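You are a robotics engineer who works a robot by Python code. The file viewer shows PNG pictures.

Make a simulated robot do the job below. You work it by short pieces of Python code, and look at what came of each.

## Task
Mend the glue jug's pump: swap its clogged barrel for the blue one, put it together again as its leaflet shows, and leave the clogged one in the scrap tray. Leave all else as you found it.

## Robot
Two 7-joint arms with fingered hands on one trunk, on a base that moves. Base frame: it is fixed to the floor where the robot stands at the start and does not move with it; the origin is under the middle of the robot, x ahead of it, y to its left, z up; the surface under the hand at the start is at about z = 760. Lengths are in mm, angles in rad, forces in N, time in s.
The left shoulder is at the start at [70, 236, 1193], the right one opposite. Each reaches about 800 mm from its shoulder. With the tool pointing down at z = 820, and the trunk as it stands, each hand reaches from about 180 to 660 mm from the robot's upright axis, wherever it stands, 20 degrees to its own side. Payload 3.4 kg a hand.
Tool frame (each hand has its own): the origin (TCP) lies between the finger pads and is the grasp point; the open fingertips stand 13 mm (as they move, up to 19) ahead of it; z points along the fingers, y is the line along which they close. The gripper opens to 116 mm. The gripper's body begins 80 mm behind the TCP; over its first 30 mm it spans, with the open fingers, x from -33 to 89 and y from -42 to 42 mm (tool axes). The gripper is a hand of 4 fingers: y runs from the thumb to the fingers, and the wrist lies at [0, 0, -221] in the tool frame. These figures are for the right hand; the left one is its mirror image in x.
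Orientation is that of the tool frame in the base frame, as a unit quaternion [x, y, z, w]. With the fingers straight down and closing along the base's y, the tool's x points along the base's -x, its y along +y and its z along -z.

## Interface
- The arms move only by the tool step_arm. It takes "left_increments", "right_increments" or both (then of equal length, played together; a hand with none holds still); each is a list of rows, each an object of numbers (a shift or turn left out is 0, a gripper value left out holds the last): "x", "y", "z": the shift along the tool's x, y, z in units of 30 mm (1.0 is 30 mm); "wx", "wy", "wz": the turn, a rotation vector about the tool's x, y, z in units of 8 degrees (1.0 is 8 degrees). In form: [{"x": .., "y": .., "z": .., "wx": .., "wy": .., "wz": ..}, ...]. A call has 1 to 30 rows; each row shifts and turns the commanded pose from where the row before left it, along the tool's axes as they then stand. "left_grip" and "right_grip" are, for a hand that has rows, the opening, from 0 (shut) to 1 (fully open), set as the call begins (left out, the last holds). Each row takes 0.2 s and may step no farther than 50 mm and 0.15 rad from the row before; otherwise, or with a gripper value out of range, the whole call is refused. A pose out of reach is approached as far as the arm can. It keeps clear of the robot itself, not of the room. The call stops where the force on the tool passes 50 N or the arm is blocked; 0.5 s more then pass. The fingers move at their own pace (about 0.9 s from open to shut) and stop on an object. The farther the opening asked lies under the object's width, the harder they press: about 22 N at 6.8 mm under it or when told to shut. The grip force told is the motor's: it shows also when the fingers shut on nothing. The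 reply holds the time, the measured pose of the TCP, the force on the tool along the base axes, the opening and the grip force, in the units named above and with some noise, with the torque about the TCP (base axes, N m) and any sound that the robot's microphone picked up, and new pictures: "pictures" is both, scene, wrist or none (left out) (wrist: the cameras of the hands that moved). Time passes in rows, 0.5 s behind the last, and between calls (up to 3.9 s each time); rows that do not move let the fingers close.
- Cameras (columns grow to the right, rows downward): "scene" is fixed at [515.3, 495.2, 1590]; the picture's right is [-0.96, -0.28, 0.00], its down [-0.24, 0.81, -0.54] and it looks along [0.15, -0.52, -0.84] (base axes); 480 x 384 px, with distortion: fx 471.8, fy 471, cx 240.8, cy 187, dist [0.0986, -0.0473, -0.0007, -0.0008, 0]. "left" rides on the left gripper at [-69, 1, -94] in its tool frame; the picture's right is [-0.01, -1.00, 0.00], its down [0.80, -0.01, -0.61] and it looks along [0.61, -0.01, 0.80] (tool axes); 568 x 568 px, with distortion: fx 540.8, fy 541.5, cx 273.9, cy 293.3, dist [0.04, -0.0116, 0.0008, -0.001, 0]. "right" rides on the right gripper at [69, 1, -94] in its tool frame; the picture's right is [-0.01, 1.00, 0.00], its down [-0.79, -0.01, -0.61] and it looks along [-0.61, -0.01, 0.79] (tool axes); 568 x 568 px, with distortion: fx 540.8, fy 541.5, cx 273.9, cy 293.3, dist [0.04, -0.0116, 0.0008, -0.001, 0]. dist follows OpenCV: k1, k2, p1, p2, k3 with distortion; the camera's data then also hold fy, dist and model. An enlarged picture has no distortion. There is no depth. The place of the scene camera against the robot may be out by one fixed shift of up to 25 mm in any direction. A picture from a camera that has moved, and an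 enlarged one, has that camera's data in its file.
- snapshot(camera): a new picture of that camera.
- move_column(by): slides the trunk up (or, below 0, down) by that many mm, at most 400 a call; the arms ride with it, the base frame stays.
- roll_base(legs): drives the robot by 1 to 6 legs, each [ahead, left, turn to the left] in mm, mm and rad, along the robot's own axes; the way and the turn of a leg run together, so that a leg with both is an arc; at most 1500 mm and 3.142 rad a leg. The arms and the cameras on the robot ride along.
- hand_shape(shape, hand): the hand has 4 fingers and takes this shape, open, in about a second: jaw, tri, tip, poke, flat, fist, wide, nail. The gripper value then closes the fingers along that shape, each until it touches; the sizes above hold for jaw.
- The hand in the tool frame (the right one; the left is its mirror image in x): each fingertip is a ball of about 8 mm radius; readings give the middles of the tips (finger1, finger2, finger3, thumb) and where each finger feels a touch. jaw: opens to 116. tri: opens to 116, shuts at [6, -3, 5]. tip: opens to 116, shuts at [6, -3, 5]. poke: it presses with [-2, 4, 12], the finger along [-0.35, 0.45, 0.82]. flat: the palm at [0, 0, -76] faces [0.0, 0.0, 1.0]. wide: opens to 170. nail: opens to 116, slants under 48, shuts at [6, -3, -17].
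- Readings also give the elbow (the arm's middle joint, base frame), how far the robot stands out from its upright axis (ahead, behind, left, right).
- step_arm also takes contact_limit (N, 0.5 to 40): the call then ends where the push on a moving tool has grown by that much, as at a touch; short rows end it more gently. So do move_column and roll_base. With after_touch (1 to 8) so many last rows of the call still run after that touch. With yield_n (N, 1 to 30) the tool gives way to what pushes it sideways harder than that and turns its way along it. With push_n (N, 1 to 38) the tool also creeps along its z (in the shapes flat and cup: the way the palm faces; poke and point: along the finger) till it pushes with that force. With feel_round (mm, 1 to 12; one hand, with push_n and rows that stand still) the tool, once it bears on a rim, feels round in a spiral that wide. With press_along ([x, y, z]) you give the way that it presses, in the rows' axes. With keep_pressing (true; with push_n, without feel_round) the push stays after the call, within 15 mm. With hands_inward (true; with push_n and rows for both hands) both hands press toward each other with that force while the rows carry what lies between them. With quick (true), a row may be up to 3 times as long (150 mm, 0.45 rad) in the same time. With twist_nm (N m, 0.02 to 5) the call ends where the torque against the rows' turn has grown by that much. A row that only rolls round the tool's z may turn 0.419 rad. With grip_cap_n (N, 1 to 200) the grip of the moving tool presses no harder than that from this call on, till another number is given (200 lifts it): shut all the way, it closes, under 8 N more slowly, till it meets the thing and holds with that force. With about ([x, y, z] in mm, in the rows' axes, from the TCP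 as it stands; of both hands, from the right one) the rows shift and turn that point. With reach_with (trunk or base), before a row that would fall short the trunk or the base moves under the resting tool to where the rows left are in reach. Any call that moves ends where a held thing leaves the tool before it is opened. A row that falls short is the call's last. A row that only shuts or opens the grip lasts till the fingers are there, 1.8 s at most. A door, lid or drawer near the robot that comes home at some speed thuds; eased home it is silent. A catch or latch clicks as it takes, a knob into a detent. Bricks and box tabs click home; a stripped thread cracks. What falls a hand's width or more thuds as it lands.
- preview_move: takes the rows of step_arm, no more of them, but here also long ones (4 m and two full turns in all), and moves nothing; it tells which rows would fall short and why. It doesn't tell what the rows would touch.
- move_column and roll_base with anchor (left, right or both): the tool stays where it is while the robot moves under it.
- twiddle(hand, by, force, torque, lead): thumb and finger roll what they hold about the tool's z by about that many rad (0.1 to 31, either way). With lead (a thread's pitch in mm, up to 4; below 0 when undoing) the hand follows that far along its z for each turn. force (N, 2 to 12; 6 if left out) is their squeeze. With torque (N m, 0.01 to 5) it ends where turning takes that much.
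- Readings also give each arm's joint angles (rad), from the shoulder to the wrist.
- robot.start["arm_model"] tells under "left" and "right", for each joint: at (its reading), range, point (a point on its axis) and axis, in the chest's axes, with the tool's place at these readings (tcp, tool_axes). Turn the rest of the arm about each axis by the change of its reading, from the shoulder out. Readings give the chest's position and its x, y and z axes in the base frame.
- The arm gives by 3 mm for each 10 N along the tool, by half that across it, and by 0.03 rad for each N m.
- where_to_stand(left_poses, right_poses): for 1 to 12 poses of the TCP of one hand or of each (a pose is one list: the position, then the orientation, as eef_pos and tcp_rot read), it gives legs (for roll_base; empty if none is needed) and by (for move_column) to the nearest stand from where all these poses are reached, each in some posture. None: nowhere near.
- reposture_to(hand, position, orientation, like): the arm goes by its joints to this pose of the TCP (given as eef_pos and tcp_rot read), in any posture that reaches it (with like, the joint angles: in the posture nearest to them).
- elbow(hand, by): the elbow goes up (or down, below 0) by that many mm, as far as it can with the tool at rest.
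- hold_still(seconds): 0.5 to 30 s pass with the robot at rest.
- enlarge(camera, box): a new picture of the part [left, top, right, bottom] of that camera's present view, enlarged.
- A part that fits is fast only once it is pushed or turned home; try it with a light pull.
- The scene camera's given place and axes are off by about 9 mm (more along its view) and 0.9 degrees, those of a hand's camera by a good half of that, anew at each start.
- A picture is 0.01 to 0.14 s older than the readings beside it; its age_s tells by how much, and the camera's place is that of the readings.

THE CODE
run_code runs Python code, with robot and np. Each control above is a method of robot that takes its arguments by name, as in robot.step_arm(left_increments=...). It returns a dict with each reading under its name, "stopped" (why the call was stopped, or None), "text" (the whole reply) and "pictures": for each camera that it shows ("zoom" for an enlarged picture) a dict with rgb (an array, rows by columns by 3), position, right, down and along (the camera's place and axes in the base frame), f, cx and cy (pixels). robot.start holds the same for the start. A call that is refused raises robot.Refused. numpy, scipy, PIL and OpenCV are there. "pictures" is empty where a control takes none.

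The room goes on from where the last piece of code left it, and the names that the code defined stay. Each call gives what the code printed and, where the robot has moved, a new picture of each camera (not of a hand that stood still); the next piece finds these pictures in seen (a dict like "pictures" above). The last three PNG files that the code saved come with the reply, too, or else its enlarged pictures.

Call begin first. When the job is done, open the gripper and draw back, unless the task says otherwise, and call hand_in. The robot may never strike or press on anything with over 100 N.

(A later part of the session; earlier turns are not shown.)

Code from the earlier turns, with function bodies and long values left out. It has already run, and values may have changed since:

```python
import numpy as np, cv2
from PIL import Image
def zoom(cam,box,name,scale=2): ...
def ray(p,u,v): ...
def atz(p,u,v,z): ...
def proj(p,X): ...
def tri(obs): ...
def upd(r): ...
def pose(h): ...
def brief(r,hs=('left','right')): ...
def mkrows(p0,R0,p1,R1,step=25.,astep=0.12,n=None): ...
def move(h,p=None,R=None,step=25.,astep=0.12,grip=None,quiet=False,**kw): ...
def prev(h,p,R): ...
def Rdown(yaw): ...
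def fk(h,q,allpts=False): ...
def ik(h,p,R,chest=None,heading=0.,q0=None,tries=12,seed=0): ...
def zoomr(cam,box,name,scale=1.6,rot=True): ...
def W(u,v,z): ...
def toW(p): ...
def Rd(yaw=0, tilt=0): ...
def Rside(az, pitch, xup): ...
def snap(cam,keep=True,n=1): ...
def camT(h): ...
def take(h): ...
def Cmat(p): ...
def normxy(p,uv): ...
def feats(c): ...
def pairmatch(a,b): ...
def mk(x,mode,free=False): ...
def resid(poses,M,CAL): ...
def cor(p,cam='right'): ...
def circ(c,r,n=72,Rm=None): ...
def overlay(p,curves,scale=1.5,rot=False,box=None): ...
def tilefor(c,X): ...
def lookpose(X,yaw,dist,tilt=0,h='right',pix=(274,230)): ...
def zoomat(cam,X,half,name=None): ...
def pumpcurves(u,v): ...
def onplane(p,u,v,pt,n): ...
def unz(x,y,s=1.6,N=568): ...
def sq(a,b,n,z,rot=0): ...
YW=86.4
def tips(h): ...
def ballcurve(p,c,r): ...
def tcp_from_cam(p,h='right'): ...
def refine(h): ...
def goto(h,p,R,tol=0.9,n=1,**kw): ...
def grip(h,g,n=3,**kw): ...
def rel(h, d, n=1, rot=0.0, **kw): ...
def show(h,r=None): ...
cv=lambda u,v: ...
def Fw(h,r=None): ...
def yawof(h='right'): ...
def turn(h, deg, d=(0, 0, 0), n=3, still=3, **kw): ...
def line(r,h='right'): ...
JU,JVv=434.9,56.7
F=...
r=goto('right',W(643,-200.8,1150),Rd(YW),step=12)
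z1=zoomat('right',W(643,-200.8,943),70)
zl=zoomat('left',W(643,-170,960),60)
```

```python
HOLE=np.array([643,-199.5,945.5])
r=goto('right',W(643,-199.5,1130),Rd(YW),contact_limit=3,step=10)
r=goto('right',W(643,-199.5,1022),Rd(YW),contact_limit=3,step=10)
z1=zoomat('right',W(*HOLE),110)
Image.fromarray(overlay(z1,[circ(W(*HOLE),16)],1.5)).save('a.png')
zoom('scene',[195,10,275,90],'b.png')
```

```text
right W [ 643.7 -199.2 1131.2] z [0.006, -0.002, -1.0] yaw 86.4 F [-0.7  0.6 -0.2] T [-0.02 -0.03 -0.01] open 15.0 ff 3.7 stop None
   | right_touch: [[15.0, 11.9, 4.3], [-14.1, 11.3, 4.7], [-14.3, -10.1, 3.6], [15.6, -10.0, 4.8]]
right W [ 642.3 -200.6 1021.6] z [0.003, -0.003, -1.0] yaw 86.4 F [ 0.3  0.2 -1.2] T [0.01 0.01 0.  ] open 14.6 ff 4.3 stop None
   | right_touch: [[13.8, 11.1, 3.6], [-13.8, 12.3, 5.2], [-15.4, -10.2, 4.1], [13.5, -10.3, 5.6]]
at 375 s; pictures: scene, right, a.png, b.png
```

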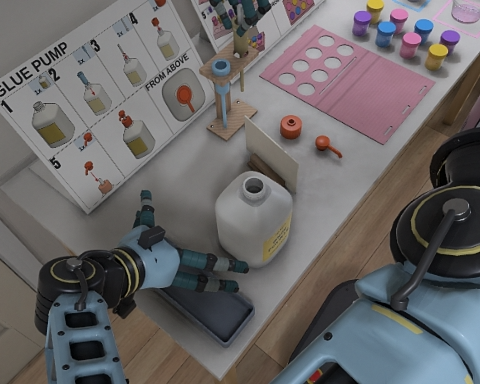

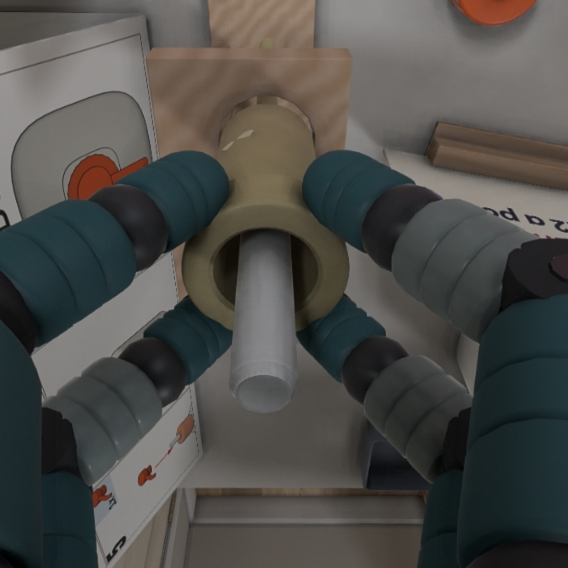

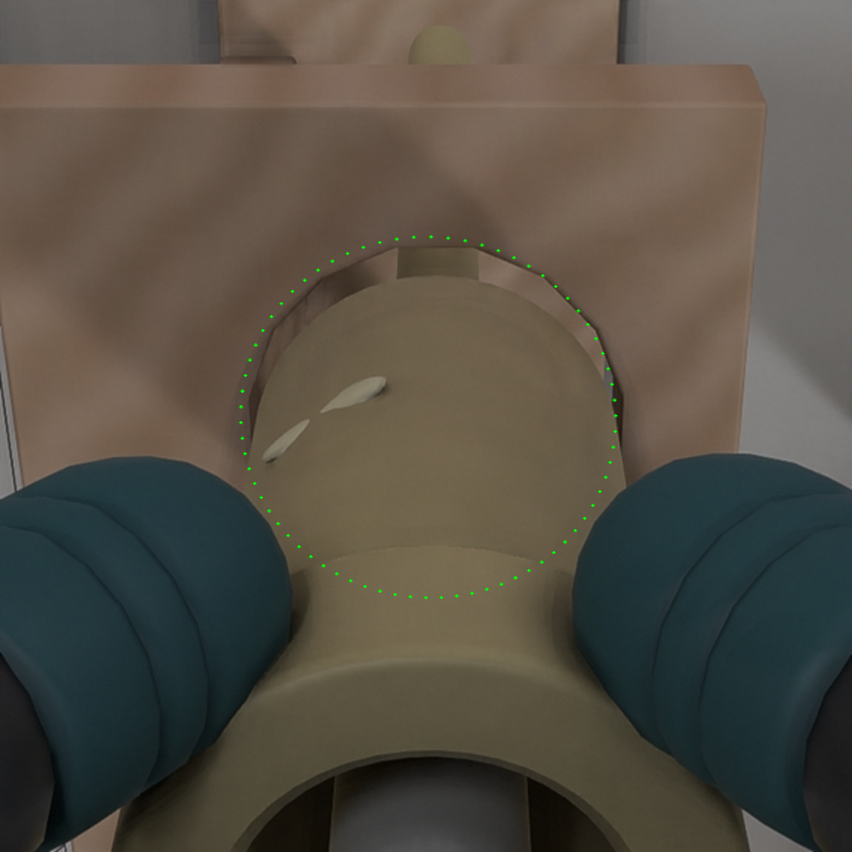

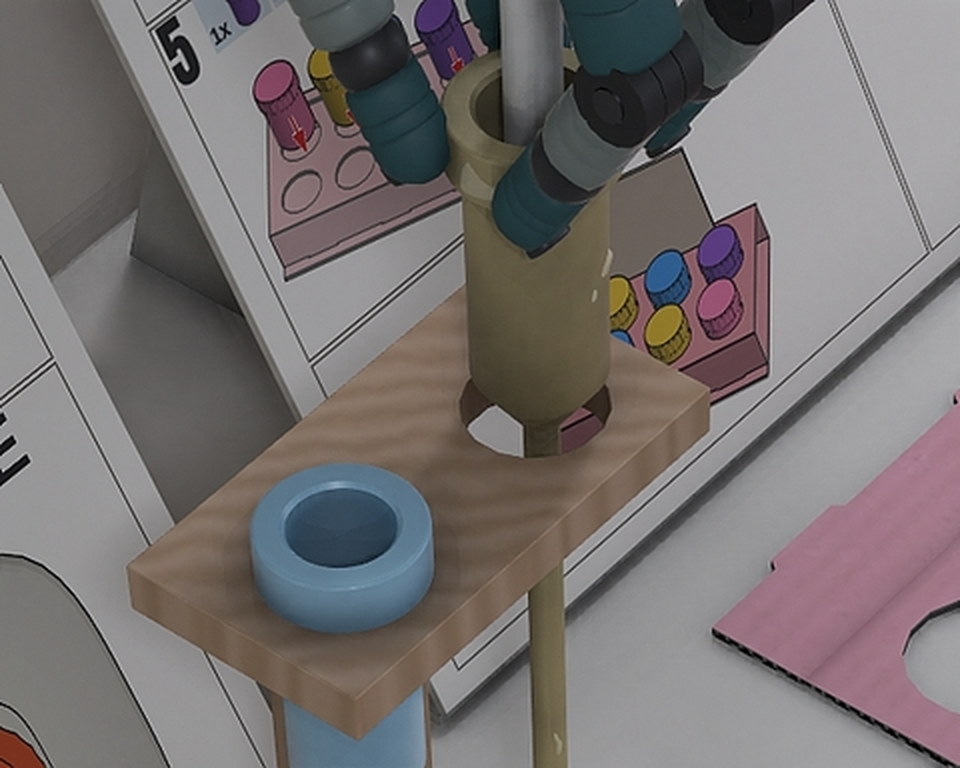

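```python
r=turn('right',0,[0.2,0.6,-20],n=8,contact_limit=3);line(r);F=Fw('right',r)
if not r['stopped']:
    r=turn('right',0,[0.15*F[0],0.15*F[1],-36],n=10,contact_limit=3);line(r);F=Fw('right',r)
if not r['stopped']:
    r=turn('right',0,[0,0,-9],n=9,contact_limit=2.5);line(r)
zoom('scene',[195,10,275,90],'b.png')
zl=zoomat('left',W(643,-170,960),60);Image.fromarray(zl['rgb'][::-1,::-1]).resize((850,850),Image.LANCZOS).save('c.png')
```

```text
W [ 643.3 -199.5 1001.7] yaw 86 F [ 0.3  0.2 -0.3] T [-0.02 -0.02 -0.01] j7 0.771 op 15.4  
W [ 643.  -199.2  965.7] yaw 86 F [ 0.1  0.6 -0.5] T [0.01 0.   0.01] j7 0.759 op 14.9  
W [ 643.8 -199.2  961. ] yaw 86 F [-0.  -0.5 -0.2] T [0.02 0.01 0.01] j7 0.754 op 14.9 stopped in row 8 (right hand): the force on the tool changed by as much as was asked; the commanded pose now lies on the row's line, as far along as the tool got
at 383 s; pictures: scene, right, b.png, c.png
```

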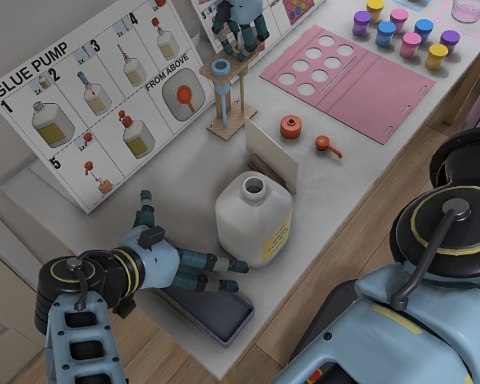

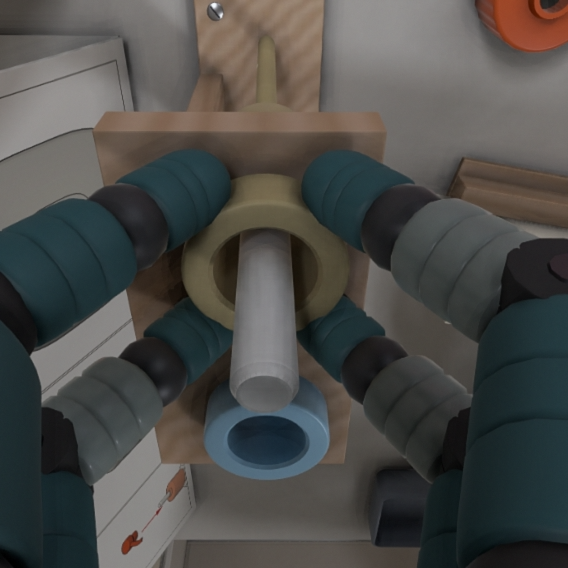

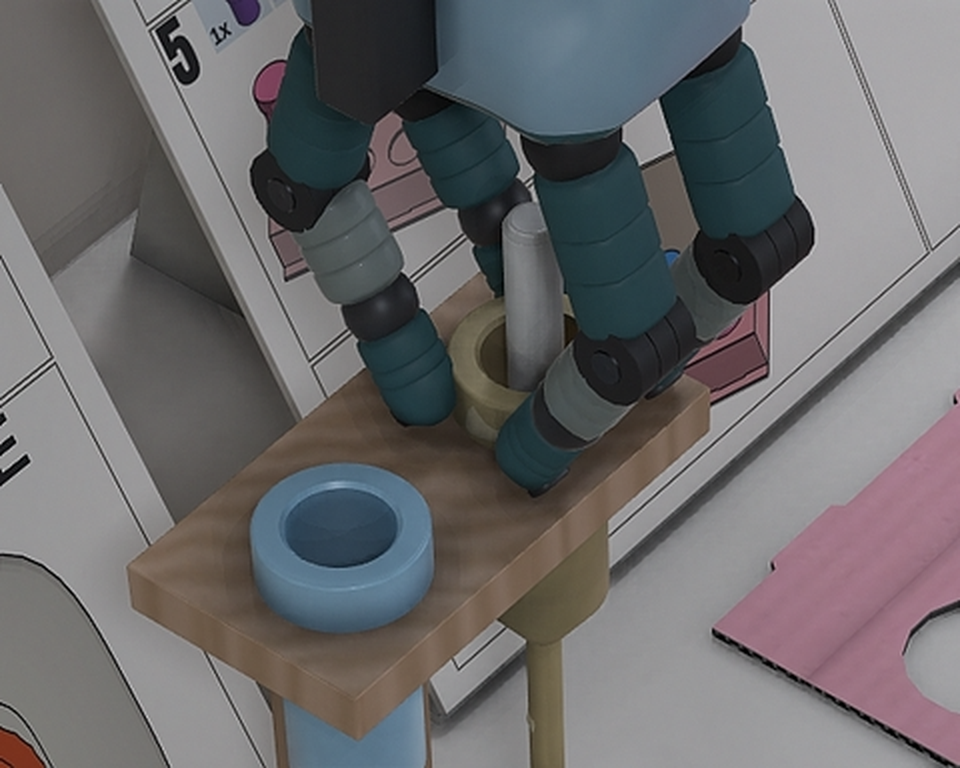

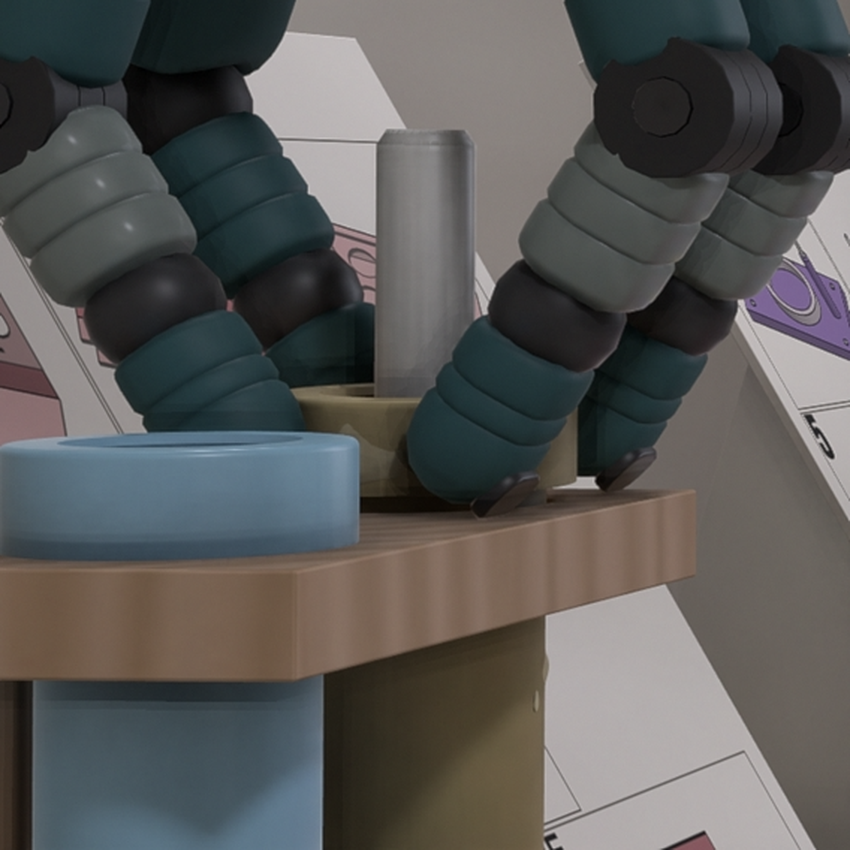

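```python
r=grip('right',0.42,n=5)
print(r.get('right_touch'))
r=rel('right',[0,0,62],n=8,contact_limit=3)
BL=np.array([647.3,-137.0,958])
r=goto('right',W(BL[0],BL[1],1020),Rd(YW))
z1=zoomat('right',W(*BL),110)
Image.fromarray(overlay(z1,[circ(W(*BL),12.3),circ(W(*BL),17.8)],1.5)).save('a.png')
zoom('scene',[195,10,275,90],'b.png')
```

```text
right W [ 643.1 -198.9  960.5] z [0.003, -0.002, -1.0] yaw 86.4 F [ 0.  -0.1 -0.1] T [0.   0.02 0.  ] open 49.3 ff 0.1 stop None
  tips [[18.7, 31.9, 3.9], [-19.2, 33.6, 3.8], [-19.2, -31.1, 5.3], [18.8, -32.8, 5.0]]
None
right W [ 642.5 -199.8 1021.9] z [0.004, -0.003, -1.0] yaw 86.4 F [-0.5 -0.2  0.2] T [0.02 0.04 0.  ] open 49.3 ff 0.1 stop None
right W [ 648.  -138.1 1018.7] z [0.005, -0.004, -1.0] yaw 86.4 F [ 0.8  0.4 -0.1] T [-0.01  0.01  0.01] open 49.2 ff 0.1 stop None
at 390 s; pictures: scene, right, a.png, b.png
```

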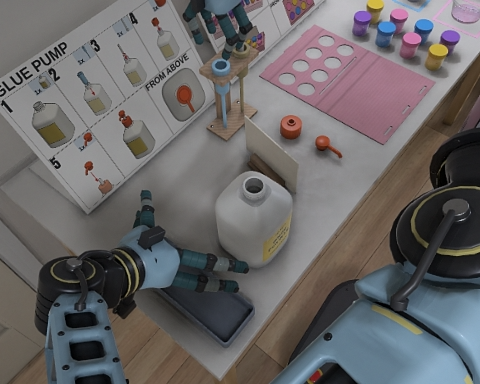

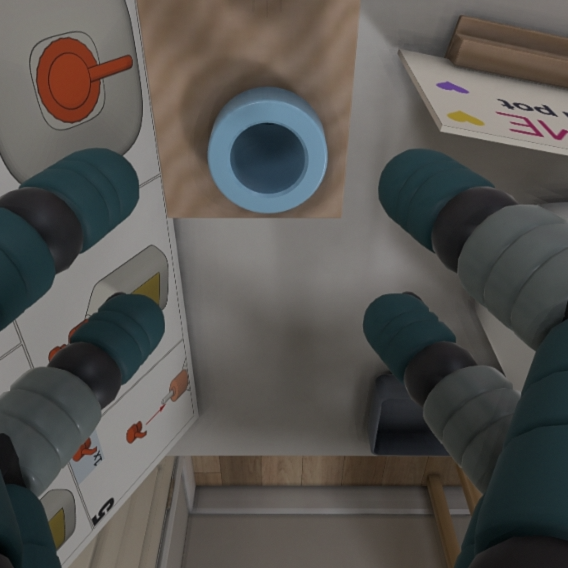

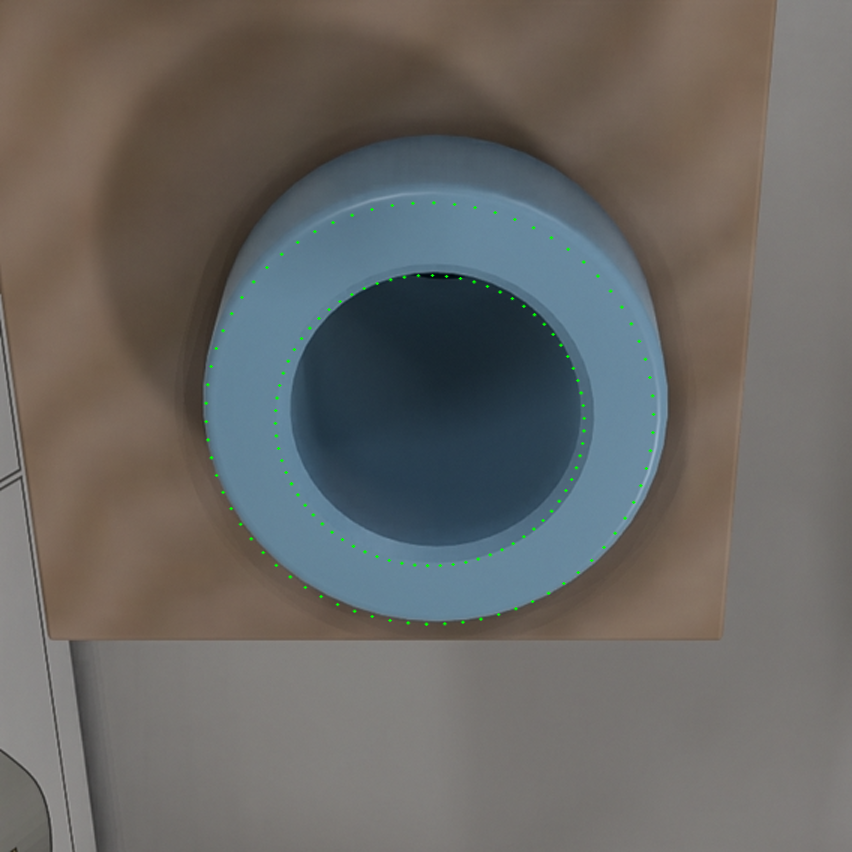

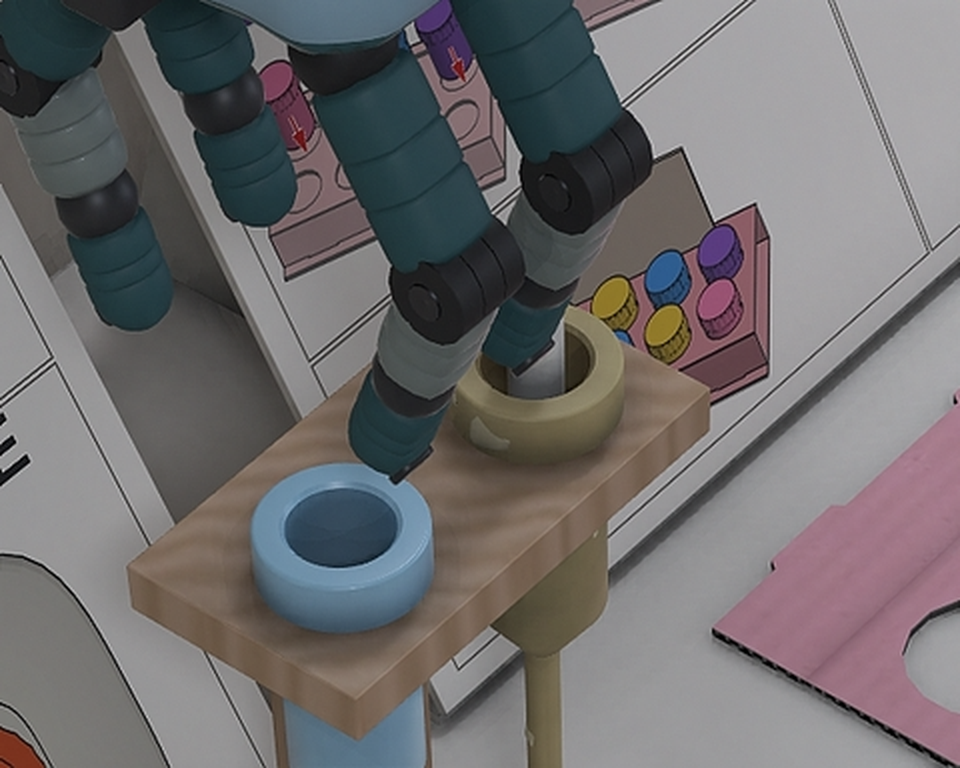

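```python
BL=np.array([646.8,-137.5,958])
r=goto('right',W(BL[0],BL[1],975),Rd(YW),grip=0.3,step=12)
r=turn('right',0,[0,0,-17],n=17,contact_limit=2.0,still=0);line(r)
zl=zoomat('left',W(647,-137,965),60);Image.fromarray(zl['rgb'][::-1,::-1]).resize((850,850),Image.LANCZOS).save('a.png')
```

```text
right W [ 647.4 -137.6  974. ] z [-0.004, 0.002, -1.0] yaw 86.3 F [ 0.7  0.7 -0.2] T [ 0.01 -0.01 -0.03] open 33.7 ff 0.2 stop None
W [ 646.6 -137.8  962. ] yaw 86 F [-0.6 -0.2 -0.1] T [ 0.01  0.   -0.02] j7 0.805 op 35.5 stopped in row 16 (right hand): the force on the tool changed by as much as was asked; the commanded pose now lies on the row's line, as far along as the tool got
at 396 s; pictures: scene, right, a.png
```

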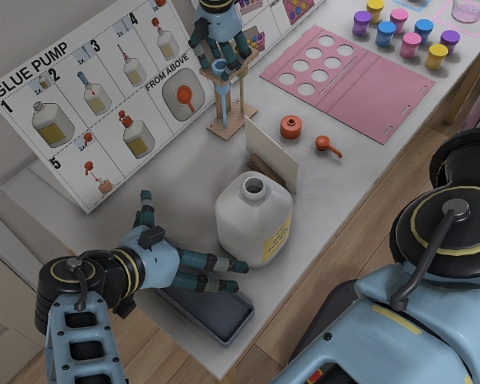

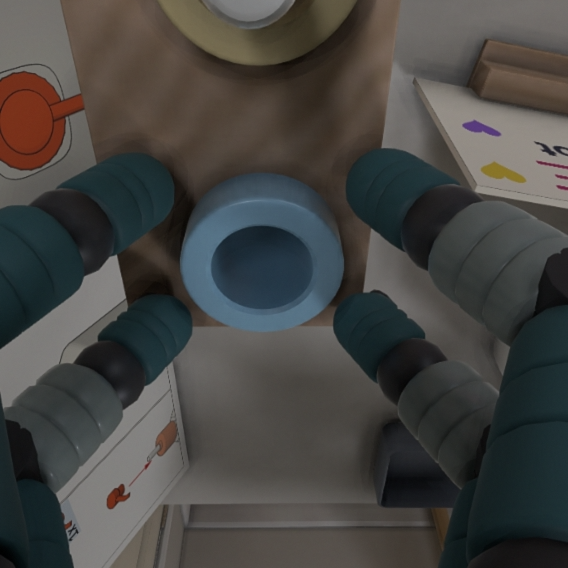

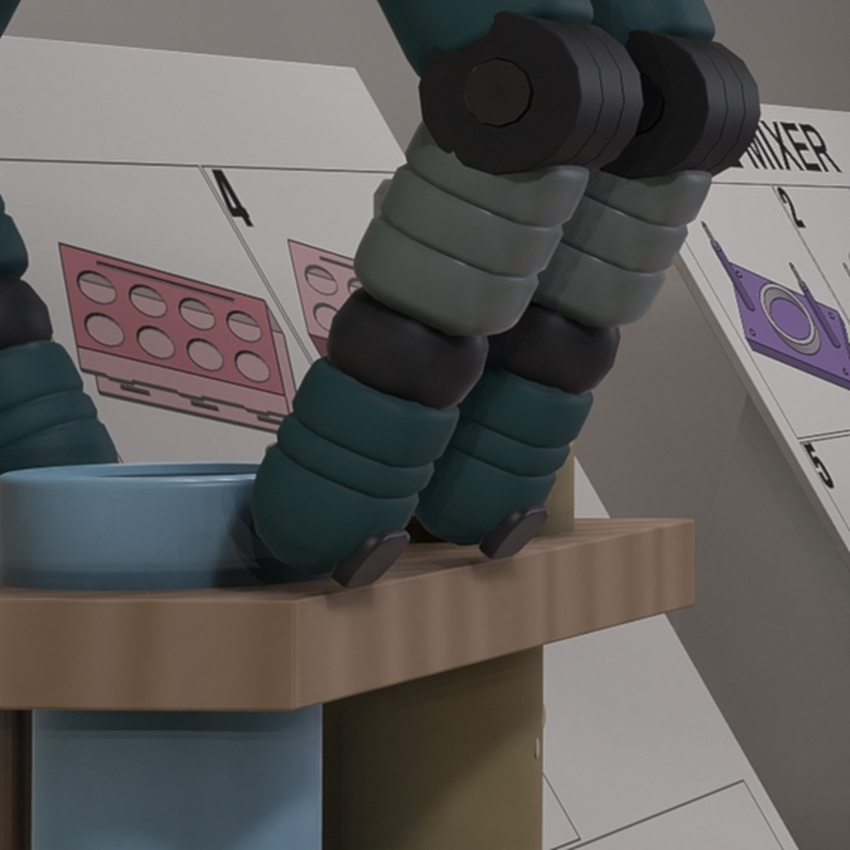

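```python
r=grip('right',0.2,n=4)
r=turn('right',0,[0,0,-1.5],n=3,still=3);line(r)
r=grip('right',0.0,n=8,grip_cap_n=6)
zl=zoomat('left',W(647,-137,965),60);Image.fromarray(zl['rgb'][::-1,::-1]).resize((850,850),Image.LANCZOS).save('a.png')
r=turn('right',0,[0,0,10],n=8,contact_limit=4);line(r);show('right',r)
zl=zoomat('left',W(647,-137,965),60);Image.fromarray(zl['rgb'][::-1,::-1]).resize((850,850),Image.LANCZOS).save('b.png')
```

```text
right W [ 648.4 -138.3  960.8] z [-0.006, 0.002, -1.0] yaw 86.2 F [0.  0.1 0.2] T [0.   0.02 0.  ] open 23.2 ff 0.1 stop None
  tips [[19.1, 19.7, 3.5], [-19.5, 19.8, 5.5], [-19.0, -18.9, 5.4], [18.4, -20.0, 5.0]]
W [ 648.5 -138.2  961. ] yaw 86 F [ 0.3 -0.3  3.8] T [ 0.07 -0.08 -0.03] j7 0.799 op 23.4  
right W [ 648.2 -138.   960.3] z [-0.001, 0.006, -1.0] yaw 86.2 F [0.6 0.1 3.2] T [ 0.07 -0.07 -0.03] open 15.8 ff 6.1 stop None
   | right_touch: [[14.0, 10.5, 4.3], [-14.3, 11.7, 5.4], [-15.1, -13.5, 7.9], [14.9, -9.9, 3.8]]
  tips [[19.0, 14.6, 3.6], [-18.6, 15.2, 4.5], [-18.2, -14.9, 3.7], [19.0, -14.9, 3.0]]
W [ 647.7 -138.5  968.9] yaw 86 F [-0.5  0.  -0.1] T [0.01 0.01 0.  ] j7 0.808 op 15.8  
right W [ 647.7 -138.5  968.9] z [-0.002, 0.003, -1.0] yaw 86.3 F [-0.5  0.  -0.1] T [0.01 0.01 0.  ] open 15.8 ff 5.9 stop None
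   | right_touch: [[14.1, 10.6, 4.4], [-14.6, 11.2, 3.4], [-14.6, -11.1, 2.9], [14.3, -10.3, 3.7]]
at 403 s; pictures: scene, right, a.png, b.png
```

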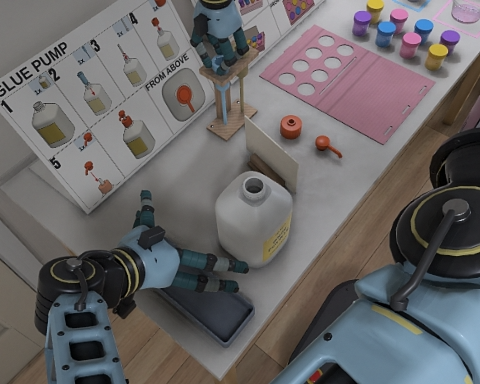

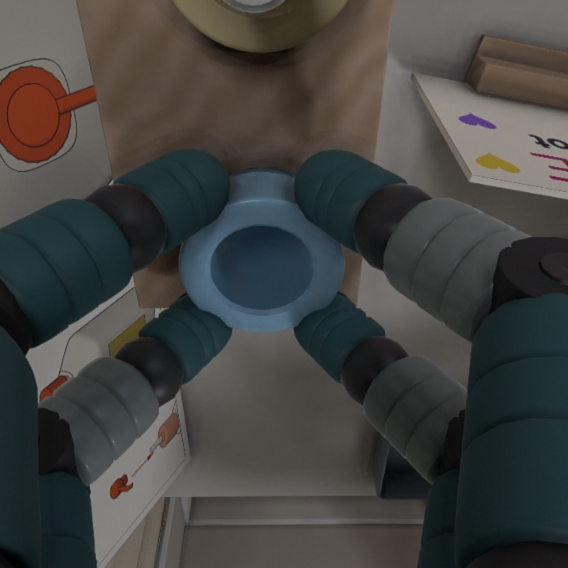

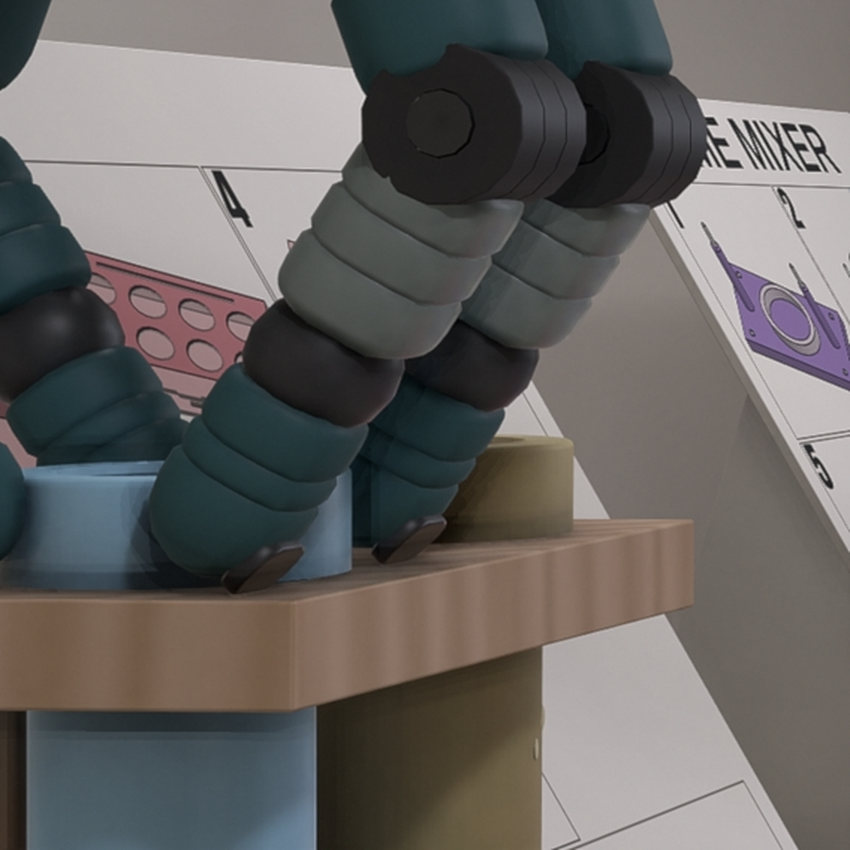

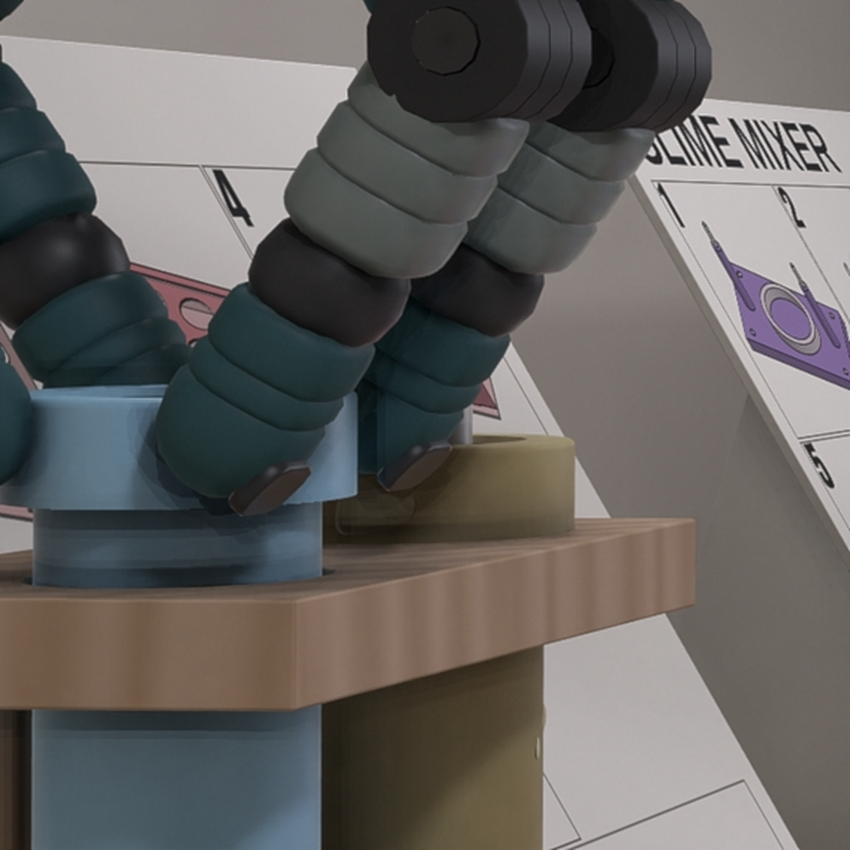

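```python
r=turn('right',0,[-0.5,0.5,70],n=12,contact_limit=3);line(r)
if not r['stopped']:
    r=turn('right',0,[0,0,130],n=13,contact_limit=3);line(r);show('right',r)
    zl=zoomat('left',W(647,-137,965),60);Image.fromarray(zl['rgb'][::-1,::-1]).resize((850,850),Image.LANCZOS).save('b.png')
```

```text
W [ 645.9 -136.5 1038.1] yaw 86 F [-0.1  0.  -0.2] T [-0.01 -0.    0.02] j7 0.841 op 16.4  
W [ 647.4 -137.2 1169.6] yaw 86 F [ 0.2 -0.3 -0.3] T [-0.01  0.03  0.  ] j7 0.812 op 16.1  
right W [ 647.4 -137.2 1169.6] z [-0.003, 0.003, -1.0] yaw 86.3 F [ 0.2 -0.3 -0.3] T [-0.01  0.03  0.  ] open 16.1 ff 6.2 stop None
   | right_touch: [[15.4, 10.2, 3.8], [-14.7, 12.3, 5.0], [-15.2, -11.0, 4.2], [14.1, -10.6, 3.8]]
at 413 s; pictures: scene, right, b.png
```

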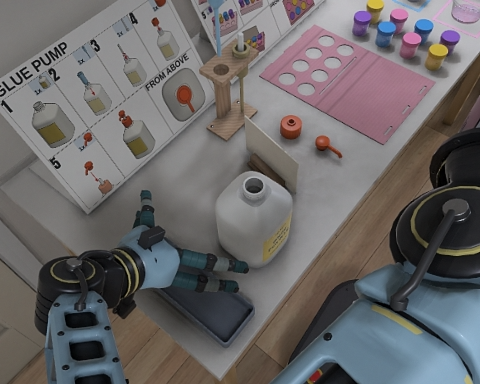

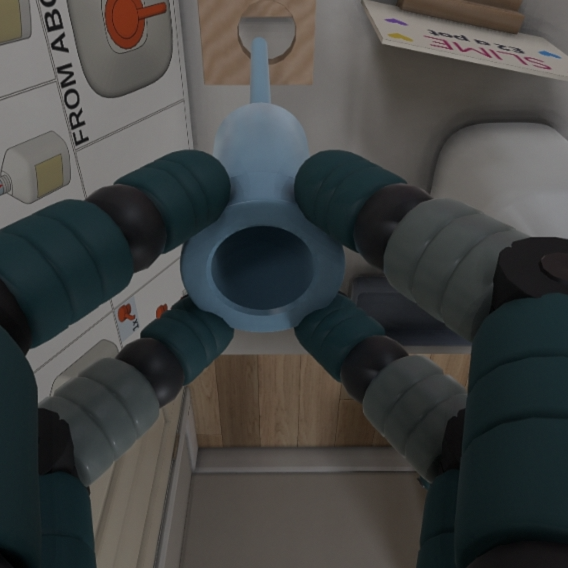

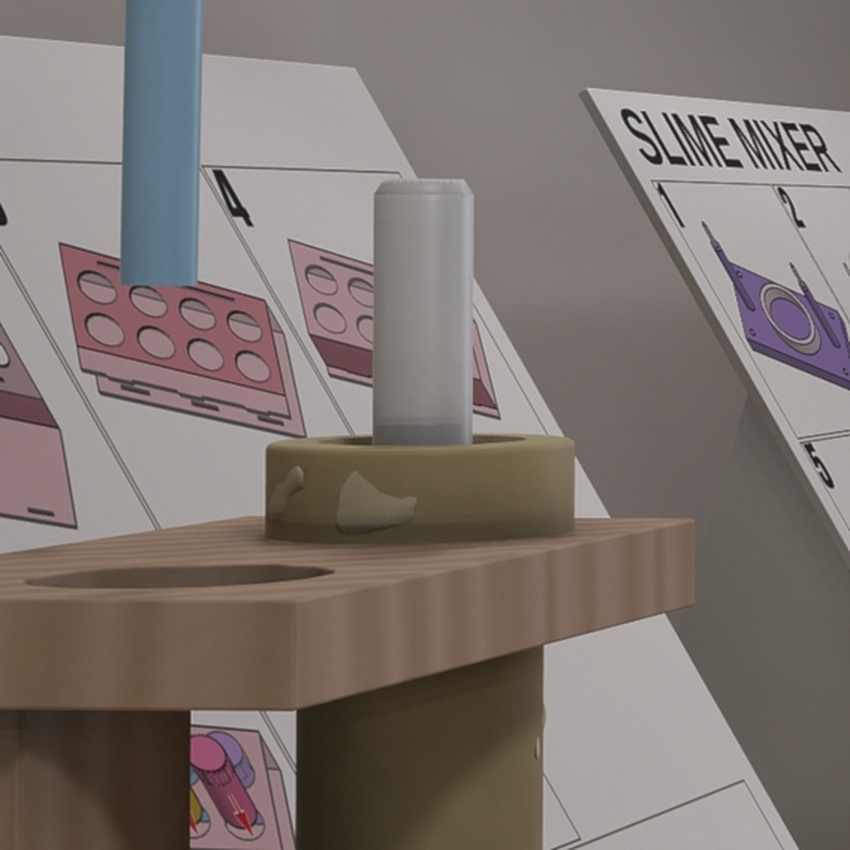

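```python
r=goto('right',W(JU,JVv,1170),Rd(YW),n=0,step=18)
r=goto('right',W(JU,JVv,1150),Rd(YW),step=8,contact_limit=3)
zoomr('left',[120,150,400,430],'a.png')
zoom('scene',[222,150,292,210],'b.png')
z1=zoomat('right',W(JU,JVv,949),70)
Image.fromarray(overlay(z1,[circ(W(JU,JVv,949),15.8)],1.5)).save('c.png')
```

```text
right W [ 434.6   57.5 1168.4] z [0.001, -0.002, -1.0] yaw 86.2 F [ 0.5  1.  -0.9] T [-0.01 -0.04  0.01] open 13.7 ff 6.5 stop None
   | right_touch: [[15.0, 10.5, 3.8], [-14.2, 11.1, 3.9], [-15.3, -10.5, 4.1], [15.2, -10.4, 4.5]]
right W [ 435.7   56.8 1150.6] z [0.003, 0.001, -1.0] yaw 86.4 F [-1.5 -0.1 -1.2] T [ 0.02 -0.03 -0.01] open 13.5 ff 5.7 stop None
   | right_touch: [[15.5, 10.3, 3.4], [-14.1, 11.6, 3.9], [-14.9, -11.1, 3.5], [15.2, -9.5, 4.9]]
at 418 s; pictures: scene, right, a.png, b.png, c.png
```

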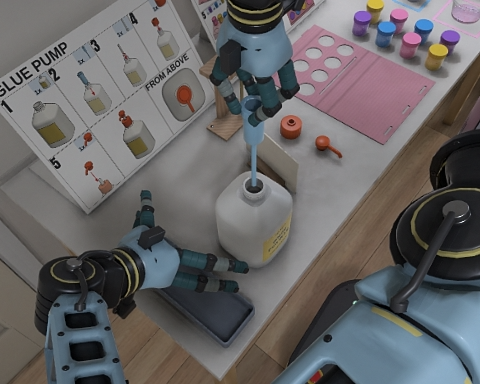

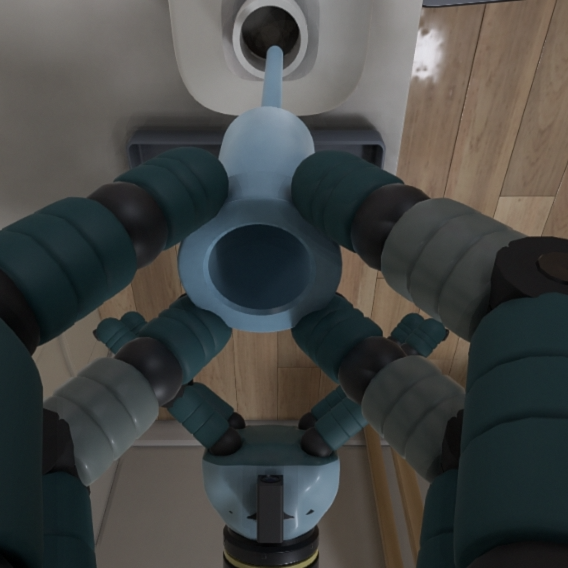

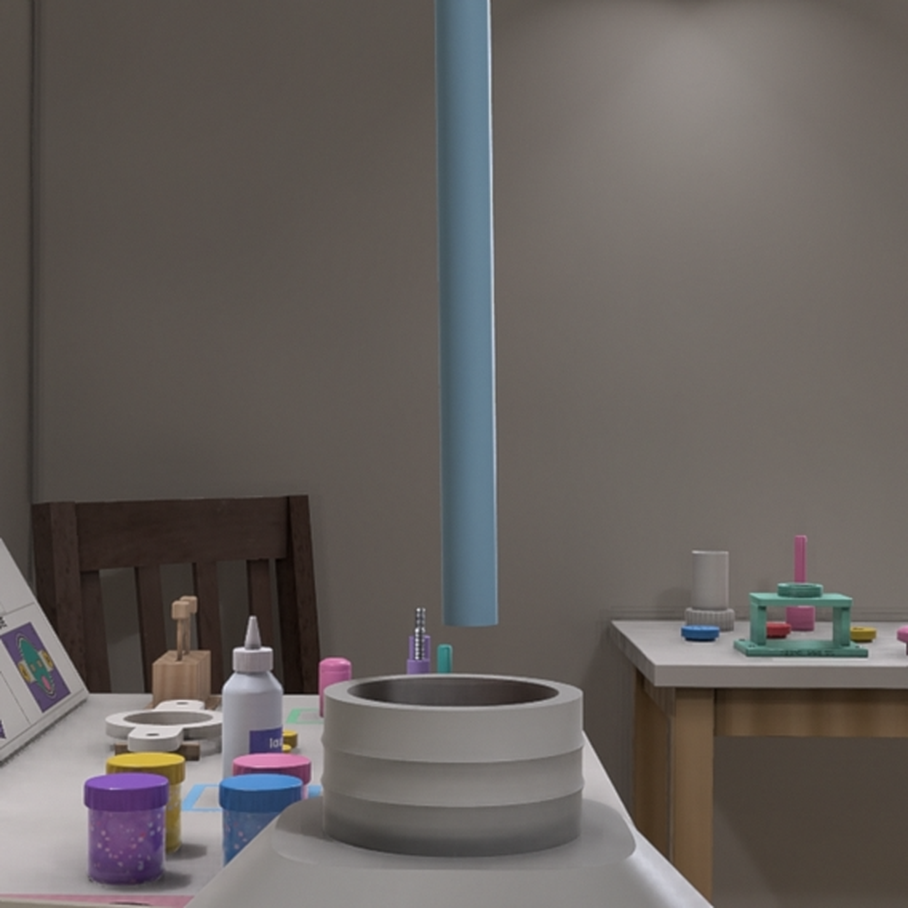

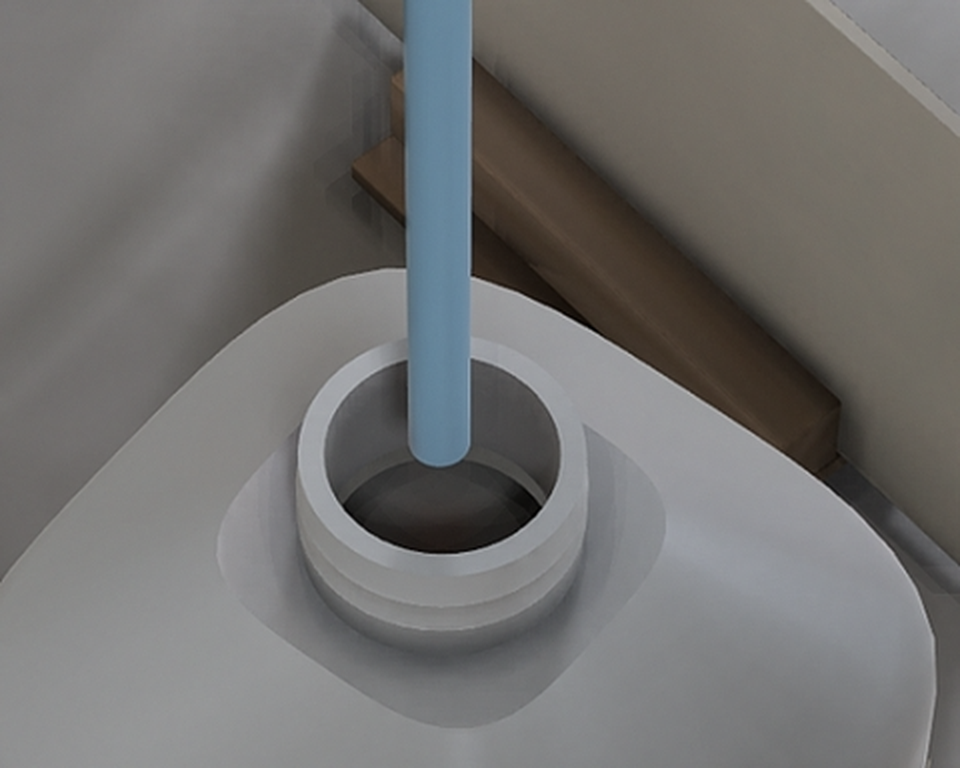

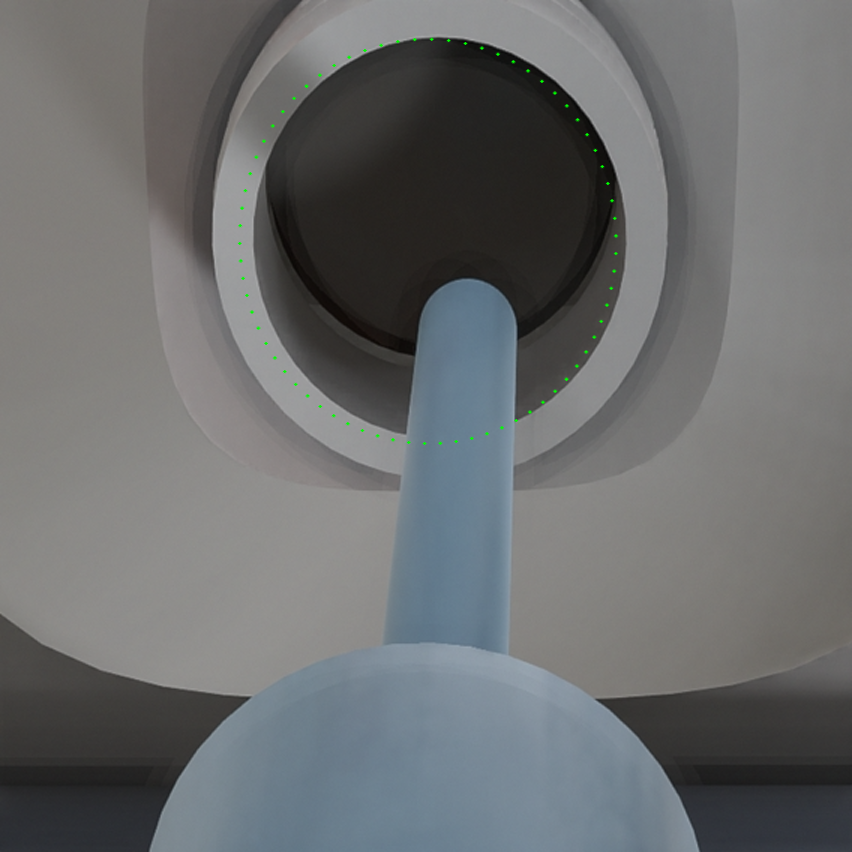

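```python
r=turn('right',0,[0.3,-1.5,-122],n=13,contact_limit=3);line(r);show('right',r)
zoomr('left',[120,150,400,430],'a.png')
zoom('scene',[222,150,292,210],'b.png')
```

```text
W [ 435.2   55.8 1028.2] yaw 86 F [-0.3 -0.1 -0.2] T [-0.04 -0.04  0.02] j7 1.679 op 15.9  
right W [ 435.2   55.8 1028.2] z [0.005, 0.003, -1.0] yaw 86.3 F [-0.3 -0.1 -0.2] T [-0.04 -0.04  0.02] open 15.9 ff 6.3 stop None
   | right_touch: [[14.4, 10.8, 3.9], [-14.0, 10.8, 4.6], [-15.9, -11.5, 4.0], [14.7, -9.8, 3.6]]
at 424 s; pictures: scene, right, a.png, b.png
```

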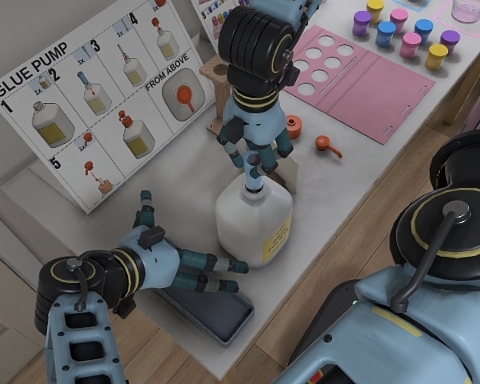

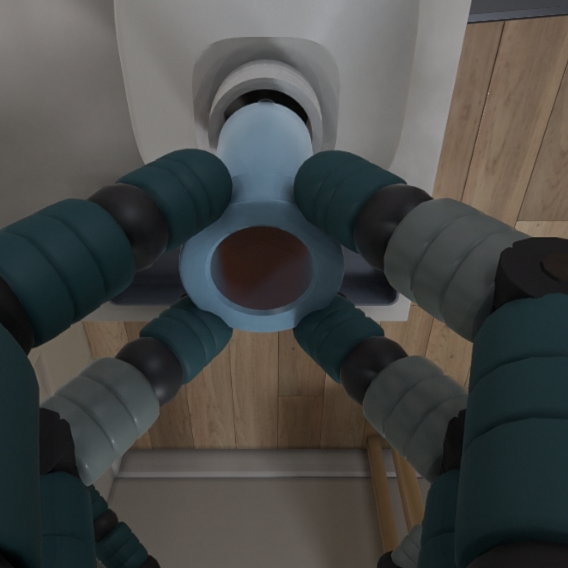

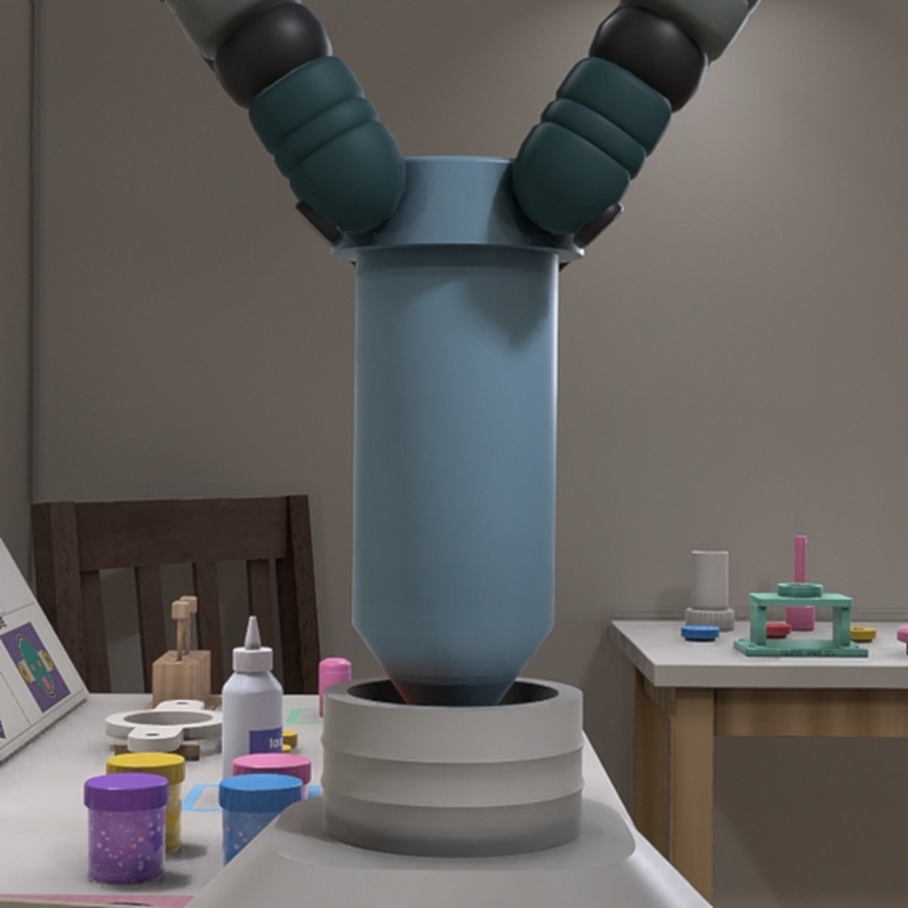

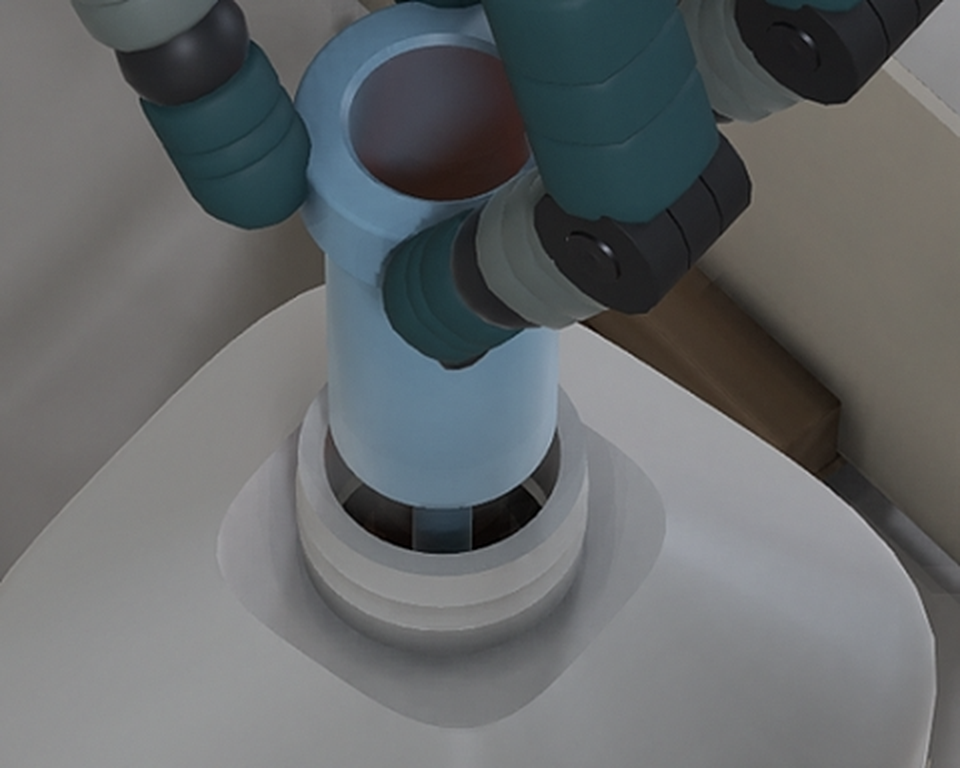

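```python
r=turn('right',0,[0,0,-22],n=8,contact_limit=3);line(r);F=Fw('right',r)
if not r['stopped']:
    r=turn('right',0,[0.15*F[0],0.15*F[1]+0.5,-36],n=10,contact_limit=3);line(r);F=Fw('right',r)
if not r['stopped']:
    r=turn('right',0,[0,0,-10],n=10,contact_limit=2.5);line(r)
zoomr('left',[150,150,370,370],'a.png')
```

```text
W [ 436.2   56.2 1007.1] yaw 86 F [-0.6 -0.1  0. ] T [-0.01  0.01 -0.03] j7 1.676 op 17.1  
W [435.9  56.3 970.3] yaw 86 F [-0.1 -0.2 -0.3] T [-0.01 -0.    0.  ] j7 1.674 op 16.9  
W [435.6  54.9 964.6] yaw 86 F [-1.  -1.5  0.1] T [-0.05  0.05 -0.02] j7 1.672 op 15.0 stopped in row 9 (right hand): the force on the tool changed by as much as was asked; the commanded pose now lies on the row's line, as far along as the tool got
at 431 s; pictures: scene, right, a.png
```

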